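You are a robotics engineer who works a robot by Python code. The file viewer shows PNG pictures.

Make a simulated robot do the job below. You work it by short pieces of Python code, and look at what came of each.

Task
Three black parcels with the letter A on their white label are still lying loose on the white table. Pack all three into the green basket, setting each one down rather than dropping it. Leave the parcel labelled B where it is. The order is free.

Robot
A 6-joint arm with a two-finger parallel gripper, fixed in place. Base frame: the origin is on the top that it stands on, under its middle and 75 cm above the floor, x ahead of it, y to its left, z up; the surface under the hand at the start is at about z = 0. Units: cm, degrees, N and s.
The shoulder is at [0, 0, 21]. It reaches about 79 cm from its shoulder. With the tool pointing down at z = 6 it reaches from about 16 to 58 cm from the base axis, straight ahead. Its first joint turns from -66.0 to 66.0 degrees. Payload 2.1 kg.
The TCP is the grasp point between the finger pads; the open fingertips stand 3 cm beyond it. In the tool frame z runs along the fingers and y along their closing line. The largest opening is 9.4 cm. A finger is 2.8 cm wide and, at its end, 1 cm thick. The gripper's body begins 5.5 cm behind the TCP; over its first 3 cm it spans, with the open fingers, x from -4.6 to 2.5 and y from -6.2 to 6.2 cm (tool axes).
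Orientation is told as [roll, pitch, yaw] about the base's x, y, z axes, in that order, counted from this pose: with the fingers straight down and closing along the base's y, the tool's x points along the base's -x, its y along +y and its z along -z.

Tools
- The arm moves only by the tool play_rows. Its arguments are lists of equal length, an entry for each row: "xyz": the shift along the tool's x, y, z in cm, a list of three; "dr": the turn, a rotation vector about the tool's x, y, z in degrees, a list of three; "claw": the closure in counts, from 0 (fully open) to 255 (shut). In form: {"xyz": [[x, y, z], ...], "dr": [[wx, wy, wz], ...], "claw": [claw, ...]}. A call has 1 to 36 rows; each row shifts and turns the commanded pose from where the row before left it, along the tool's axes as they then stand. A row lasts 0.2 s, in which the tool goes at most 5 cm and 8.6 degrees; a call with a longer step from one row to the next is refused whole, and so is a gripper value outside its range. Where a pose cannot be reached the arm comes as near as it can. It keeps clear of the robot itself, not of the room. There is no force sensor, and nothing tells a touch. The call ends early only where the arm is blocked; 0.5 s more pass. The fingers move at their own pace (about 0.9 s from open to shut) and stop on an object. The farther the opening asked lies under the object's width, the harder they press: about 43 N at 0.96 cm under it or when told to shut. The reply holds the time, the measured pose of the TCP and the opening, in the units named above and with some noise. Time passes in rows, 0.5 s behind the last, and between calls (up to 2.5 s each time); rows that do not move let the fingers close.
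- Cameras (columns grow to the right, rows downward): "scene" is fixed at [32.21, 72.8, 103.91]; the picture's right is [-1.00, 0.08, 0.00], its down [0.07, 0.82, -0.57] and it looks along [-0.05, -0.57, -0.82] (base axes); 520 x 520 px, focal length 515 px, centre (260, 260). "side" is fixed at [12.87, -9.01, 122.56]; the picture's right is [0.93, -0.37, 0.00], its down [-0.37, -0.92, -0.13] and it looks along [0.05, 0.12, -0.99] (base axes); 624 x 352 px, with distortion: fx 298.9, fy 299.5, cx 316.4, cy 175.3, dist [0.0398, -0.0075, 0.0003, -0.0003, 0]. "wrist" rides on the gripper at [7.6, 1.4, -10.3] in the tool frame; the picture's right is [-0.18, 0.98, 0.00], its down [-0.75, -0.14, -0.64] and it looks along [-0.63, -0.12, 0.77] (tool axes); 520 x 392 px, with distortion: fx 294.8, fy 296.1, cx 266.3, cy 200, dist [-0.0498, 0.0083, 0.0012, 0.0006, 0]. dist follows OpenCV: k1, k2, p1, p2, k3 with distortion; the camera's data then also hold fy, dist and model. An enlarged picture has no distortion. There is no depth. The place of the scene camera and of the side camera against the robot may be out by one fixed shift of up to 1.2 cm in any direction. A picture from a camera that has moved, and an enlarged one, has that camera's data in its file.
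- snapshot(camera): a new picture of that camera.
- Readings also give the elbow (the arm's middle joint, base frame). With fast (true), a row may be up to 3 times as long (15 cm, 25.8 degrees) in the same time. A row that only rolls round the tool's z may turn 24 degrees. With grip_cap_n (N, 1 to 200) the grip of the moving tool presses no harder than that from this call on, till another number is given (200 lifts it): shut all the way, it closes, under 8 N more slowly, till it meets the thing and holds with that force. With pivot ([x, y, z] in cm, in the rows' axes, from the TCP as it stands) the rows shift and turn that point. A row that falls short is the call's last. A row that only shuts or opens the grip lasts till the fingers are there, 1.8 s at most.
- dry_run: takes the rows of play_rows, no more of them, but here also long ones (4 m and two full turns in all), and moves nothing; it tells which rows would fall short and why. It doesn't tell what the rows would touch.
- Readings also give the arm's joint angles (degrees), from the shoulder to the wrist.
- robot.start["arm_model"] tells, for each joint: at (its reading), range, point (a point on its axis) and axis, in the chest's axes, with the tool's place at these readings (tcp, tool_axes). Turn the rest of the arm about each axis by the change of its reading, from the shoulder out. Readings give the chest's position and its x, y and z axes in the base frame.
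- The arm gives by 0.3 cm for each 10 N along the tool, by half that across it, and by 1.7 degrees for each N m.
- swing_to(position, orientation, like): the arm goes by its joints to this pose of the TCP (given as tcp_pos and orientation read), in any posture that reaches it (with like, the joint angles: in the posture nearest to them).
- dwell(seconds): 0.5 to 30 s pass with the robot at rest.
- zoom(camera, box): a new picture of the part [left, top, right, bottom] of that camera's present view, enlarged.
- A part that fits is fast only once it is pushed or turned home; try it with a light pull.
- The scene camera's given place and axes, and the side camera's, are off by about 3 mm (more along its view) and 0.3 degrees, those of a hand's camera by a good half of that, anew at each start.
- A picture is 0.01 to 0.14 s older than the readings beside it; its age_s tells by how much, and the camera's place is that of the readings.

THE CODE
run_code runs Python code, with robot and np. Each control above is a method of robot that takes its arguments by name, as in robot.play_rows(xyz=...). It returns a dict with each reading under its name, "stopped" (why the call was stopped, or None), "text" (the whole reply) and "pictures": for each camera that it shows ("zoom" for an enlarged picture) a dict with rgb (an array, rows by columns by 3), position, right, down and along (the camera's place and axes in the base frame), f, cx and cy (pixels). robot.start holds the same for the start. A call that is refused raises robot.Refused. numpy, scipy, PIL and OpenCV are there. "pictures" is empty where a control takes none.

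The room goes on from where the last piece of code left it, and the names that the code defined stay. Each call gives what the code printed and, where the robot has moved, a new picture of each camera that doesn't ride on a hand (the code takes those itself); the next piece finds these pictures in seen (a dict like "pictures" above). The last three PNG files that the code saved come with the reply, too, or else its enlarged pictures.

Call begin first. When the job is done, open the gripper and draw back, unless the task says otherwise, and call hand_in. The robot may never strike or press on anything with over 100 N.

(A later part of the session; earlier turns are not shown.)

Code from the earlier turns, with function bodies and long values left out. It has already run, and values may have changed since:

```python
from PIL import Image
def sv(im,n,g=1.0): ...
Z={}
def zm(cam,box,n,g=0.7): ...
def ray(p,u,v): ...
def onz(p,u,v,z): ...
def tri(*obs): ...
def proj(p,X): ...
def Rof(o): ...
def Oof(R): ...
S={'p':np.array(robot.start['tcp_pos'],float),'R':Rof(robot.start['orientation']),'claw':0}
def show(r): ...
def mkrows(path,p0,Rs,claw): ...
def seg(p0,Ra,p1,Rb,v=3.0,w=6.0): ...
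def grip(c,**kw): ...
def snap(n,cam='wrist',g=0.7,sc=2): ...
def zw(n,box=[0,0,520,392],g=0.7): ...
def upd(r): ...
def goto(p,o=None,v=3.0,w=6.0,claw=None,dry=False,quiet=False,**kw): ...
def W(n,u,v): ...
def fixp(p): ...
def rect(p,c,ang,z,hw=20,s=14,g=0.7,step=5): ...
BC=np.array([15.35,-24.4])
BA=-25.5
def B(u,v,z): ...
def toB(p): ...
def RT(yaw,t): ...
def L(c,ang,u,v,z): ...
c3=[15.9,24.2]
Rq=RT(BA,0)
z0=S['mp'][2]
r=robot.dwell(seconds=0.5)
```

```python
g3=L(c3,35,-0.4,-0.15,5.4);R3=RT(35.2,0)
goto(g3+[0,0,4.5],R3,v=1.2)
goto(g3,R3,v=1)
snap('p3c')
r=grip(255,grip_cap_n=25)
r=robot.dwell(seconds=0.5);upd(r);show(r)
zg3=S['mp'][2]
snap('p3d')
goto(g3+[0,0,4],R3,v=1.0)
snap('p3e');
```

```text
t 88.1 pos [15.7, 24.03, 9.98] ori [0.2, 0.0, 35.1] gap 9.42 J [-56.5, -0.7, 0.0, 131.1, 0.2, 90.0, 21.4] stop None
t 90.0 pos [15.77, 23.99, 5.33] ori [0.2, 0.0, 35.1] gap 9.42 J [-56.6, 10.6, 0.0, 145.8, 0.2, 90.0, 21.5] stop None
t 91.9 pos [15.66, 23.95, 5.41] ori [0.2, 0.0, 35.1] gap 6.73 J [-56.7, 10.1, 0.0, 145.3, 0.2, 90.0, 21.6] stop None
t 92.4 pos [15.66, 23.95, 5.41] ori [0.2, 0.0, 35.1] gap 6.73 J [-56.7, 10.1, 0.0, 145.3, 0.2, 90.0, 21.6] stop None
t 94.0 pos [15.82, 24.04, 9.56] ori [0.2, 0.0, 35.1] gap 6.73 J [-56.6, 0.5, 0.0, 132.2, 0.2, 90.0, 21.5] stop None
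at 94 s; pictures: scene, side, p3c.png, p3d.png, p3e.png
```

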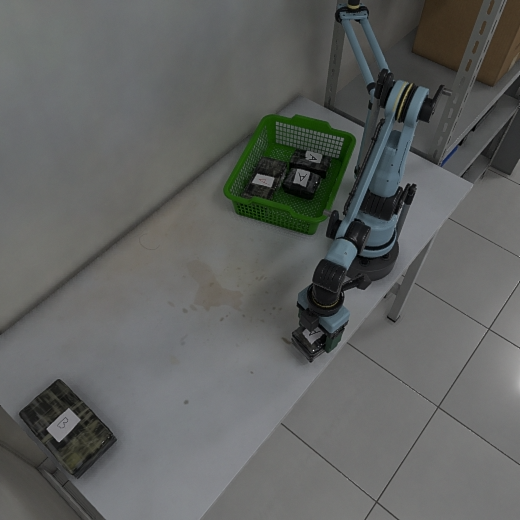

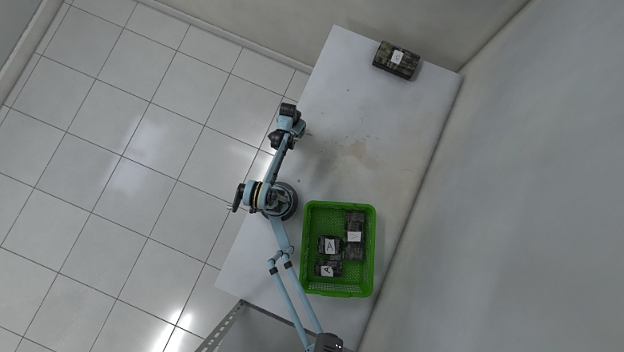

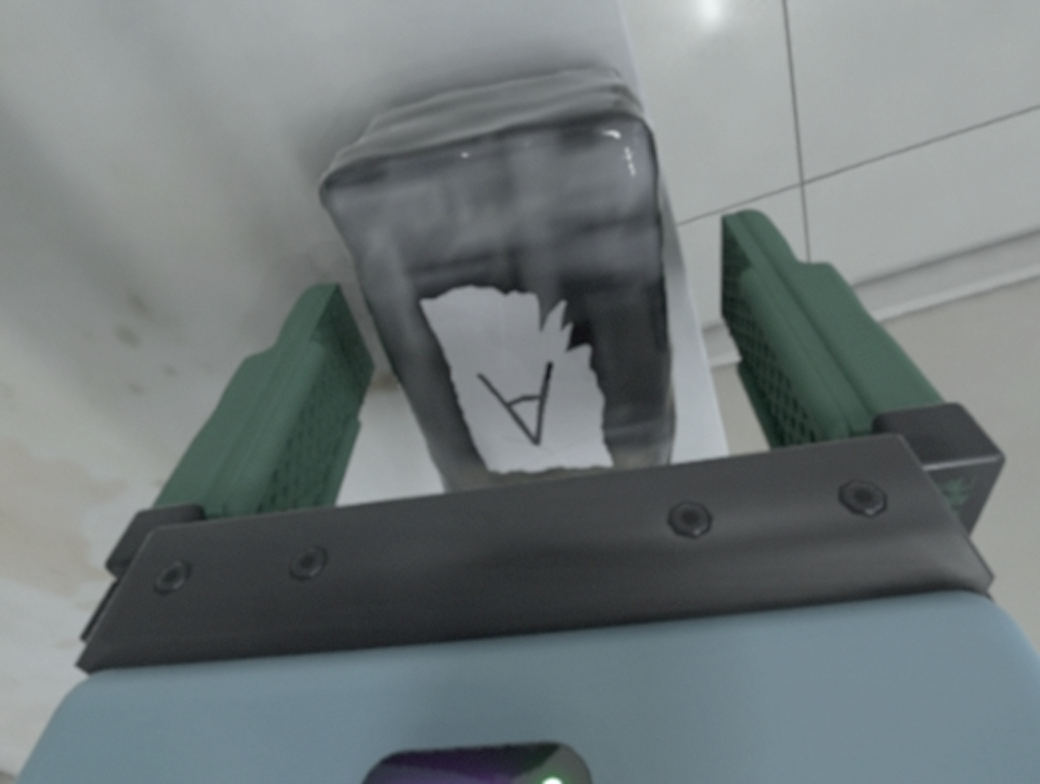

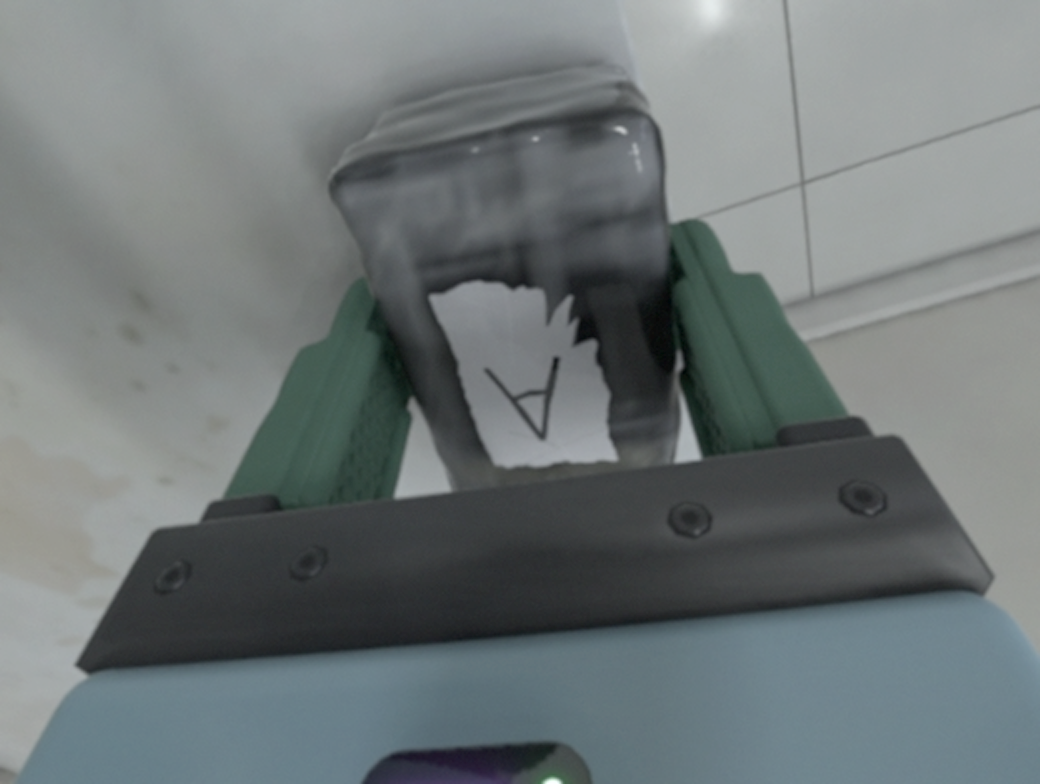

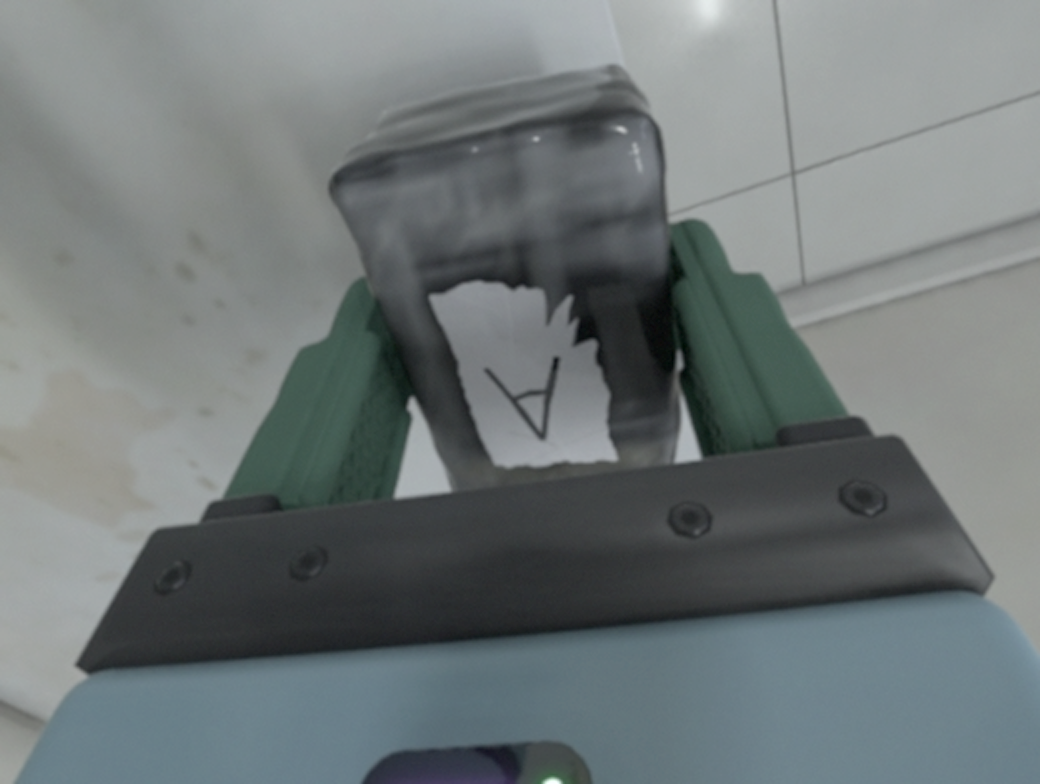

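```python
goto([17,22.5,20],R3,v=2.2)
goto([27,3,21],RT(3,0),v=2.5)
goto(B(-3.4,8.8,20),Rq,v=2.5)
goto(B(-3.4,8.8,5.7),Rq,dry=True)
goto(B(-3.4,8.8,11.5),Rq,v=1.3);print(toB(S['mp']))
snap('p3f');zm('scene',[240,135,340,235],'z');zm('side',[290,195,390,255],'z2');
```

```text
t 95.9 pos [17.05, 22.51, 19.85] ori [0.2, 0.0, 35.1] gap 6.73 J [-52.9, -14.0, 0.0, 103.3, 0.2, 90.0, 17.8] stop None
t 98.3 pos [27.17, 3.14, 21.0] ori [0.2, 0.0, 2.9] gap 6.73 J [-6.2, -16.9, 0.0, 99.9, 0.2, 90.0, 3.2] stop None
t 100.8 pos [16.18, -14.9, 20.14] ori [-0.2, -0.1, -25.5] gap 6.73 J [42.5, -31.1, 0.0, 96.2, -0.1, 89.8, -17.0] stop None
every row is in reach
t 102.9 pos [16.21, -14.97, 11.46] ori [-0.3, 0.0, -25.5] gap 6.73 J [42.5, -22.0, 0.0, 121.6, -0.2, 89.8, -17.0] stop None
[-3.28  8.88 11.46]
z (520, 520, 3) {'position': array([ 32.21,  72.8 , 103.91]), 'right': array([-0.9966,  0.0829,  0.    ]), 'down': array([ 0.068 ,  0.8171, -0.5724]), 'along': array([-0.0475, -0.5705, -0.82  ]), 'f': 2678.4, 'cx': 104.0, 'cy': 650.0, 'age_s': 0.095}
z2 (350, 624, 3) {'position': array([ 12.87,  -9.01, 122.56]), 'right': array([ 0.9297, -0.3684,  0.    ]), 'down': array([-0.3654, -0.9222, -0.1264]), 'along': array([ 0.0466,  0.1175, -0.992 ]), 'f': 1753.2, 'cx': 174.0, 'cy': -115.1, 'age_s': 0.045}
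at 103 s; pictures: scene, side, p3f.png, z.png, z2.png
```

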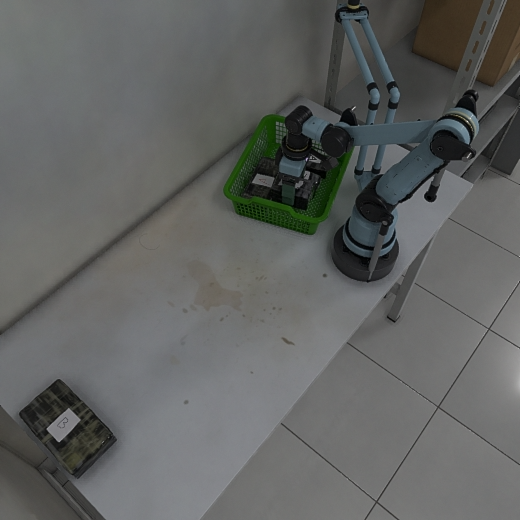

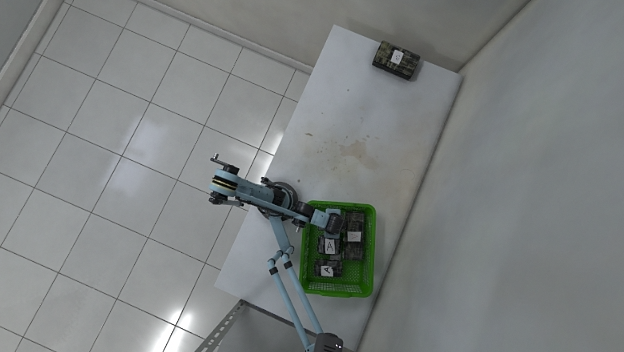

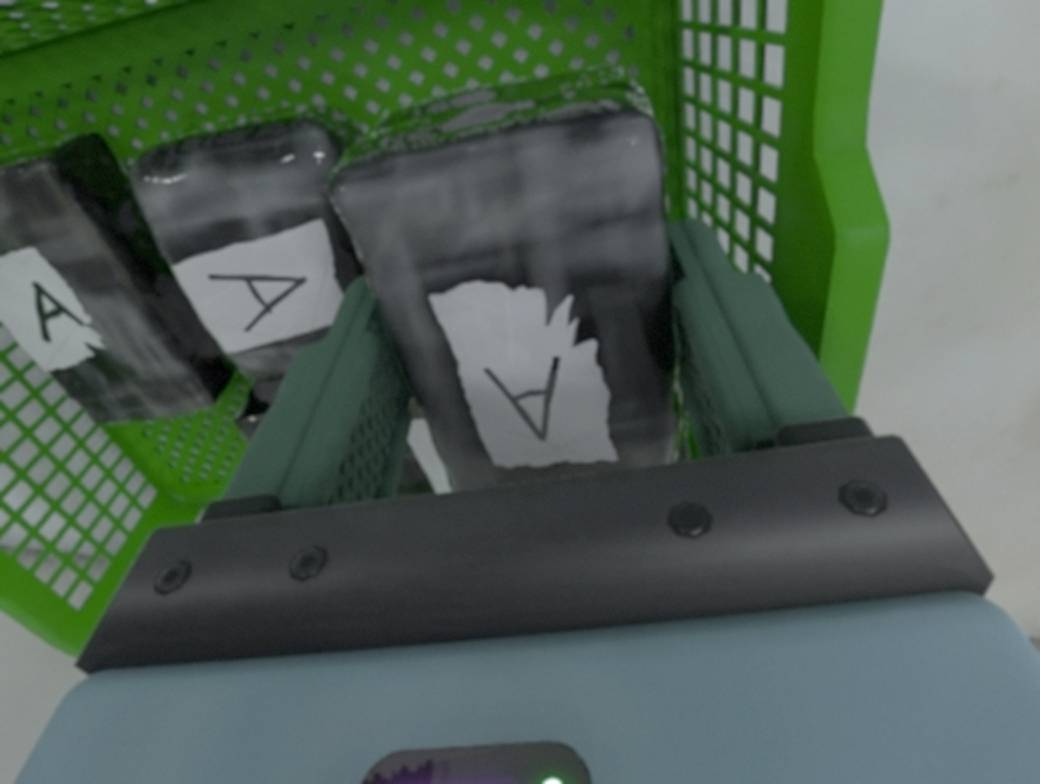

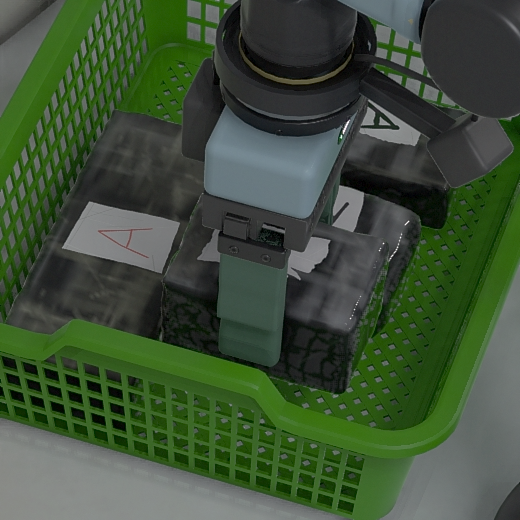

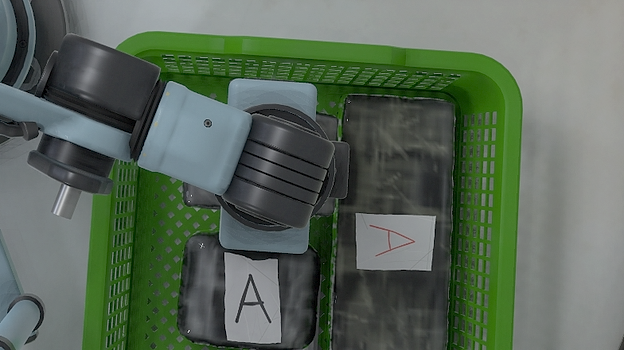

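```python
goto(B(-3.55,8.75,8.5),Rq,v=0.8);print(toB(S['mp']))
goto(B(-3.55,8.75,7.2),Rq,v=0.5);print(toB(S['mp']))
if S['mp'][2]<7.5:
    goto(B(-3.55,8.75,6.1),Rq,v=0.4);print(toB(S['mp']))
    snap('p3g')
    if S['mp'][2]<6.4:
        goto(B(-3.55,8.75,5.45),Rq,v=0.25);print(toB(S['mp']))
snap('p3h');zm('scene',[240,135,340,235],'z');
```

```text
t 104.4 pos [16.02, -14.9, 8.51] ori [-0.3, 0.0, -25.5] gap 6.73 J [42.9, -15.2, 0.0, 132.9, -0.2, 89.8, -17.5] stop None
[-3.49  8.86  8.51]
t 105.9 pos [15.94, -14.88, 7.11] ori [-0.3, 0.0, -25.5] gap 6.73 J [42.9, -10.9, 0.0, 138.8, -0.2, 89.8, -17.5] stop None
[-3.57  8.85  7.11]
t 107.0 pos [15.89, -14.89, 6.1] ori [-0.3, 0.0, -25.5] gap 6.73 J [43.0, -7.1, 0.0, 143.6, -0.2, 89.8, -17.5] stop None
[-3.61  8.82  6.1 ]
t 108.2 pos [15.9, -15.02, 5.75] ori [0.1, -0.2, -25.5] gap 6.73 J [43.2, -5.5, 0.0, 145.2, 0.1, 90.0, -17.7] stop None
[-3.54  8.7   5.75]
z (520, 520, 3) {'position': array([ 32.21,  72.8 , 103.91]), 'right': array([-0.9966,  0.0829,  0.    ]), 'down': array([ 0.068 ,  0.8171, -0.5724]), 'along': array([-0.0475, -0.5705, -0.82  ]), 'f': 2678.4, 'cx': 104.0, 'cy': 650.0, 'age_s': 0.084}
at 108 s; pictures: scene, side, p3g.png, p3h.png, z.png
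```

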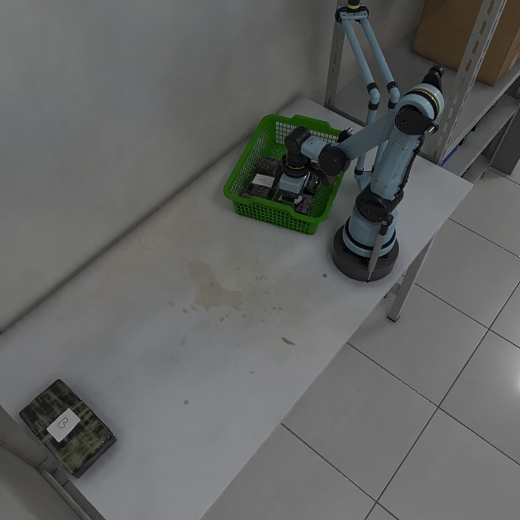

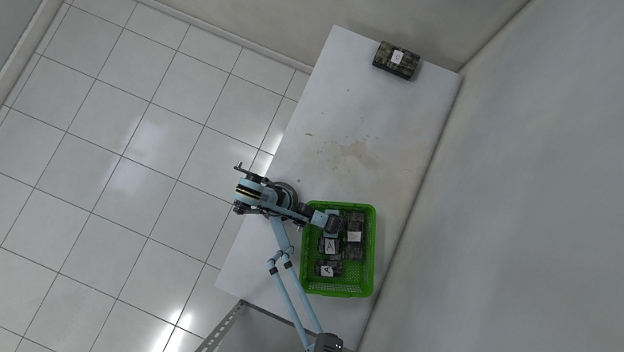

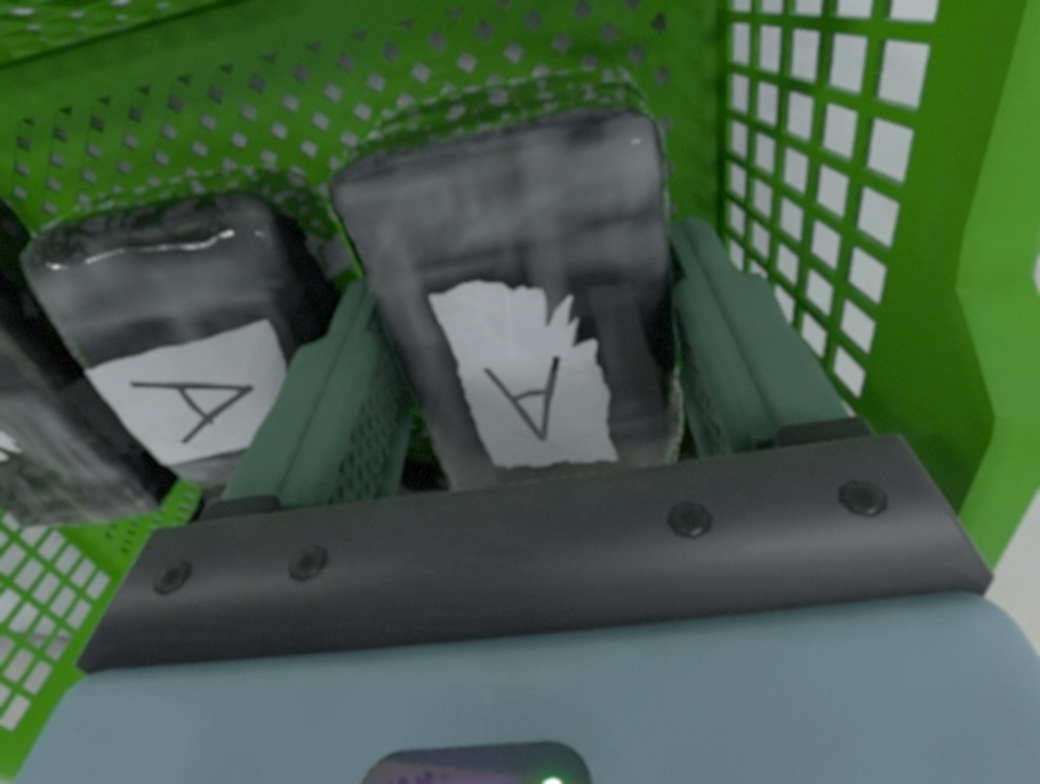

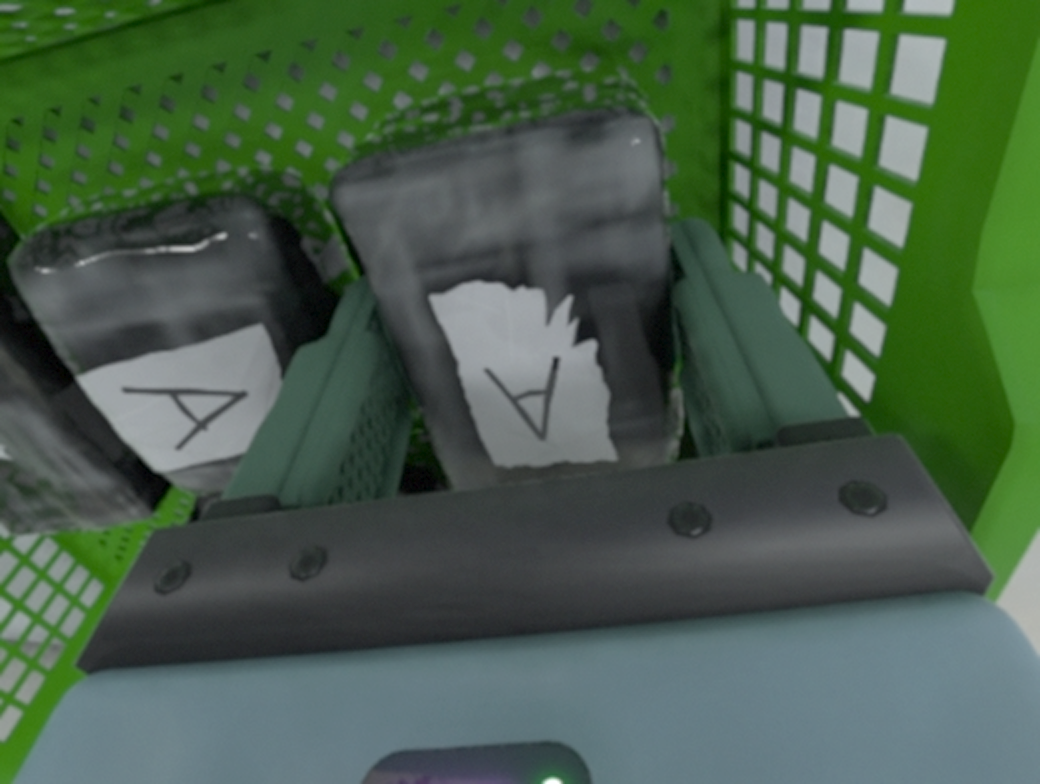

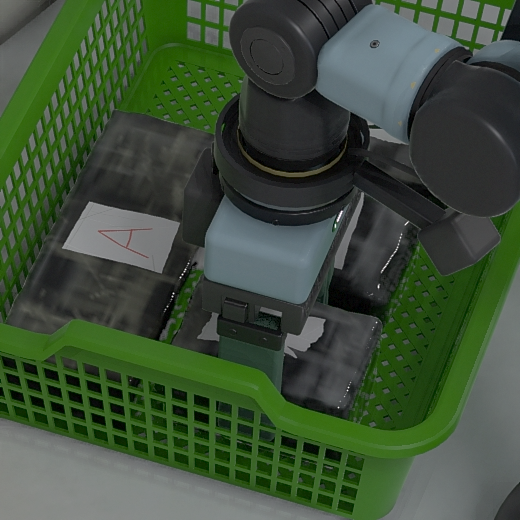

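```python
goto(B(-3.55,8.75,5.6),Rq,v=0.25)
grip(54)
r=robot.dwell(seconds=0.5);upd(r);show(r)
snap('p3i')
if r['finger_gap']>7.15:
    goto(B(-3.55,8.75,10.5),Rq,v=0.8)
    snap('p3j')
    goto(B(-3.55,8.75,21),Rq,v=2)
    snap('p3k')
```

```text
t 108.5 pos [16.01, -15.02, 5.89] ori [0.0, -0.1, -25.5] gap 6.73 J [43.1, -5.3, 0.0, 145.2, 0.1, 90.0, -17.6] stop None
t 109.7 pos [16.0, -15.02, 5.67] ori [0.0, -0.1, -25.5] gap 7.46 J [43.1, -4.9, 0.0, 145.7, 0.0, 90.0, -17.6] stop None
t 110.2 pos [15.99, -15.02, 5.67] ori [0.0, -0.1, -25.5] gap 7.46 J [43.1, -4.9, 0.0, 145.6, 0.0, 90.0, -17.6] stop None
t 112.3 pos [16.01, -14.87, 10.53] ori [0.0, -0.2, -25.5] gap 7.46 J [42.8, -20.3, 0.0, 125.0, 0.0, 90.0, -17.4] stop None
t 114.3 pos [16.04, -14.9, 20.99] ori [0.0, -0.2, -25.5] gap 7.46 J [43.0, -31.3, 0.0, 94.1, 0.1, 90.0, -17.5] stop None
at 114 s; pictures: scene, side, p3i.png, p3j.png, p3k.png
```

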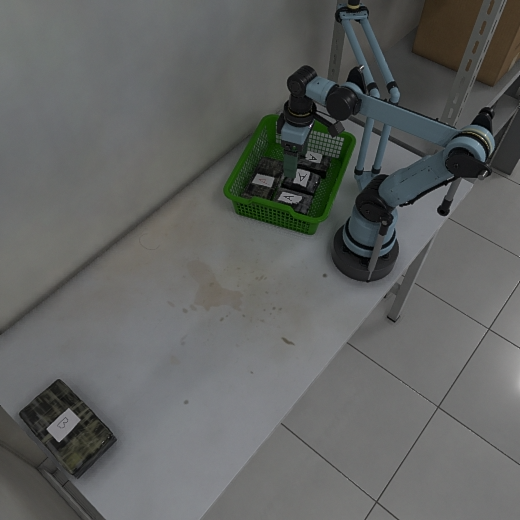

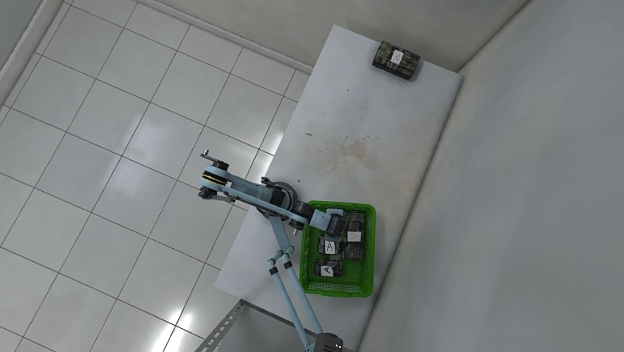

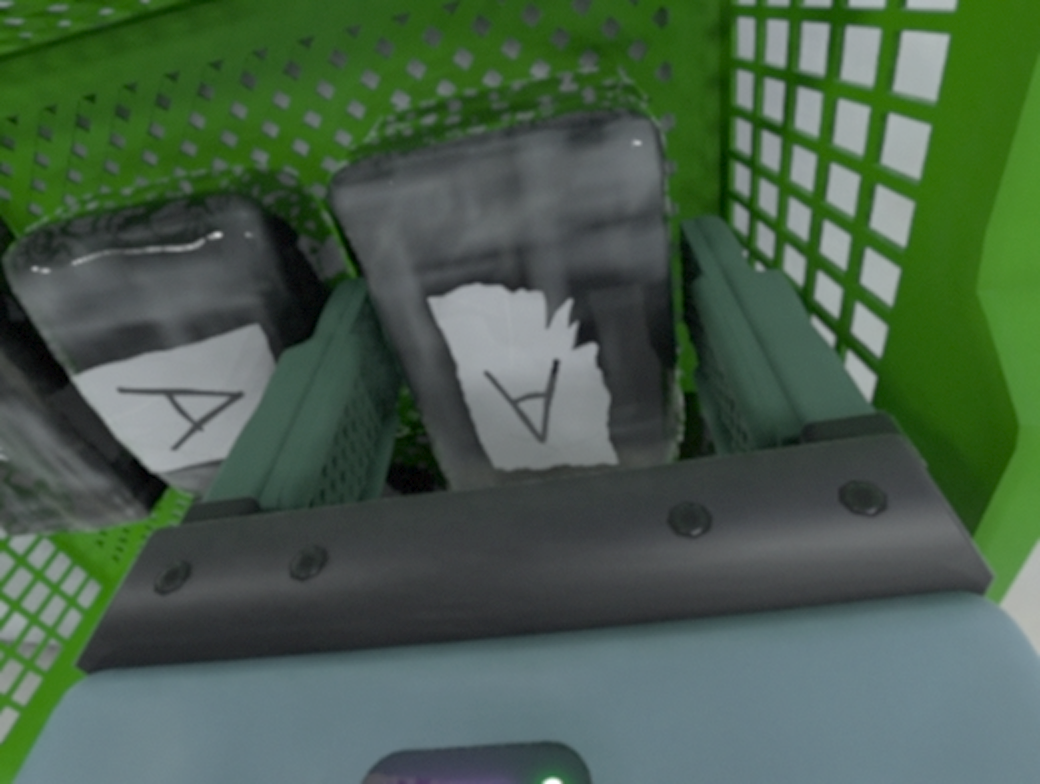

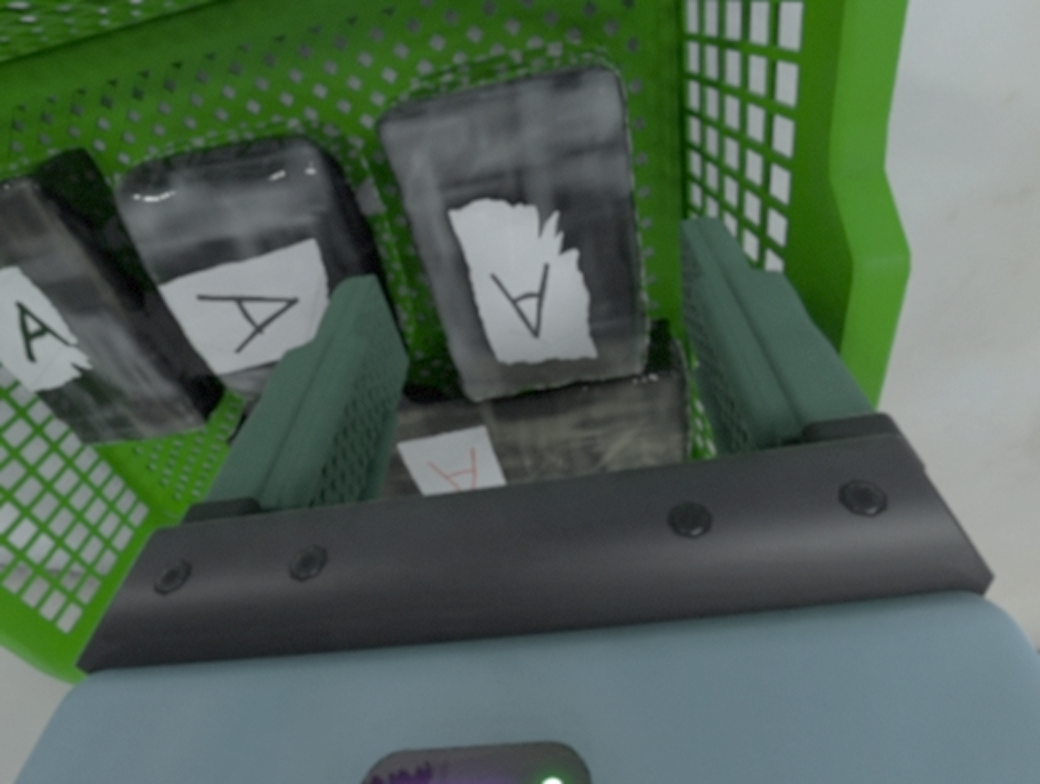

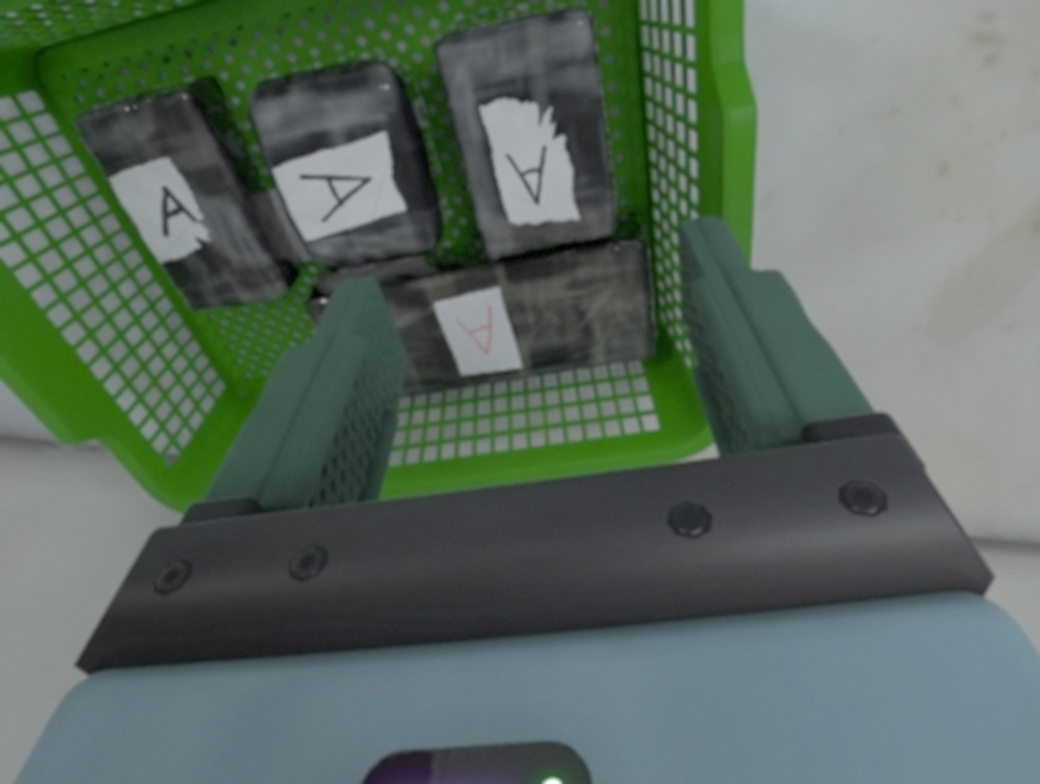

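```python
goto([32,3,33],RT(0,0),v=3,claw=0)
r=robot.dwell(seconds=2);upd(r);show(r)
zm('scene',[210,100,370,260],'f1');zm('side',[250,190,450,303],'f2');zm('scene',[0,360,140,500],'f3');
```

```text
t 117.0 pos [31.95, 3.13, 32.82] ori [-0.2, 0.1, -0.1] gap 9.34 J [-5.6, -4.5, 0.0, 74.8, -0.2, 90.2, 5.7] stop None
t 119.0 pos [31.93, 3.11, 32.86] ori [-0.2, 0.1, -0.1] gap 9.34 J [-5.5, -4.6, 0.0, 74.7, -0.1, 90.2, 5.6] stop None
f1 (520, 520, 3) {'position': array([ 32.21,  72.8 , 103.91]), 'right': array([-0.9966,  0.0829,  0.    ]), 'down': array([ 0.068 ,  0.8171, -0.5724]), 'along': array([-0.0475, -0.5705, -0.82  ]), 'f': 1674.0, 'cx': 162.5, 'cy': 520.0, 'age_s': 0.096}
f2 (350, 624, 3) {'position': array([ 12.87,  -9.01, 122.56]), 'right': array([ 0.9297, -0.3684,  0.    ]), 'down': array([-0.3654, -0.9222, -0.1264]), 'along': array([ 0.0466,  0.1175, -0.992 ]), 'f': 934.6, 'cx': 208.1, 'cy': -45.5, 'age_s': 0.046}
f3 (520, 520, 3) {'position': array([ 32.21,  72.8 , 103.91]), 'right': array([-0.9966,  0.0829,  0.    ]), 'down': array([ 0.068 ,  0.8171, -0.5724]), 'along': array([-0.0475, -0.5705, -0.82  ]), 'f': 1913.1, 'cx': 965.7, 'cy': -371.4, 'age_s': 0.096}
at 119 s; pictures: scene, side, f1.png, f2.png, f3.png
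```

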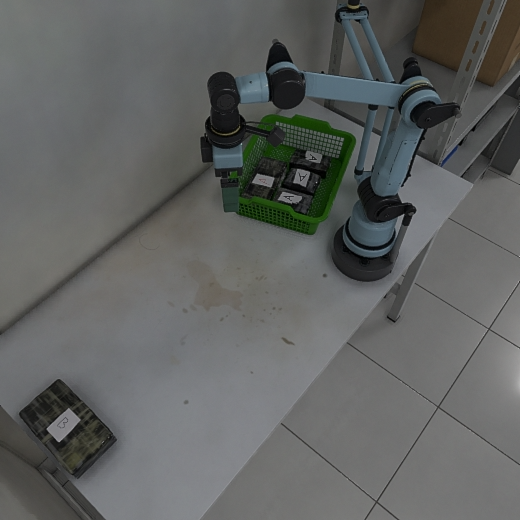

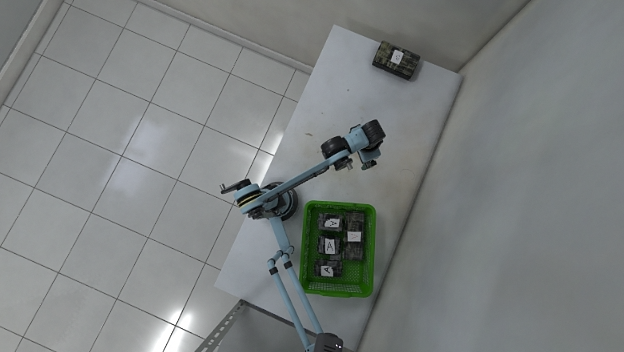

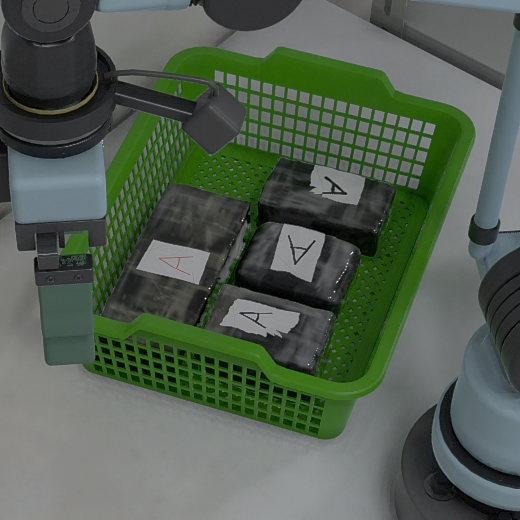

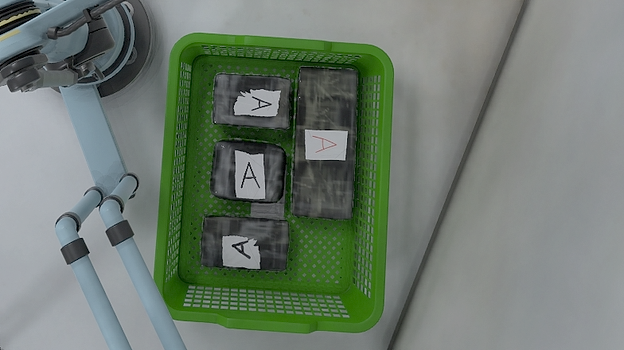

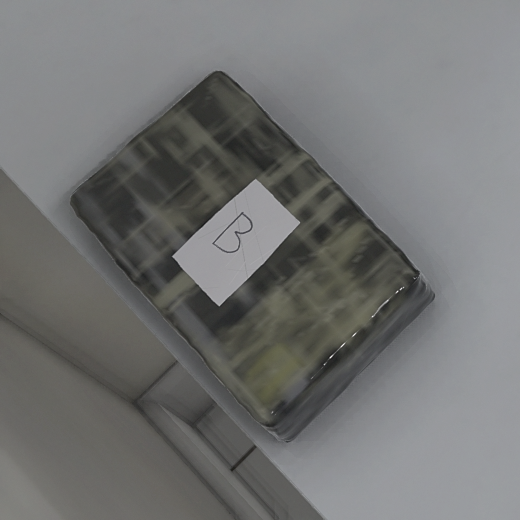

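Request:
hand_in()

```text
Handed in.
```

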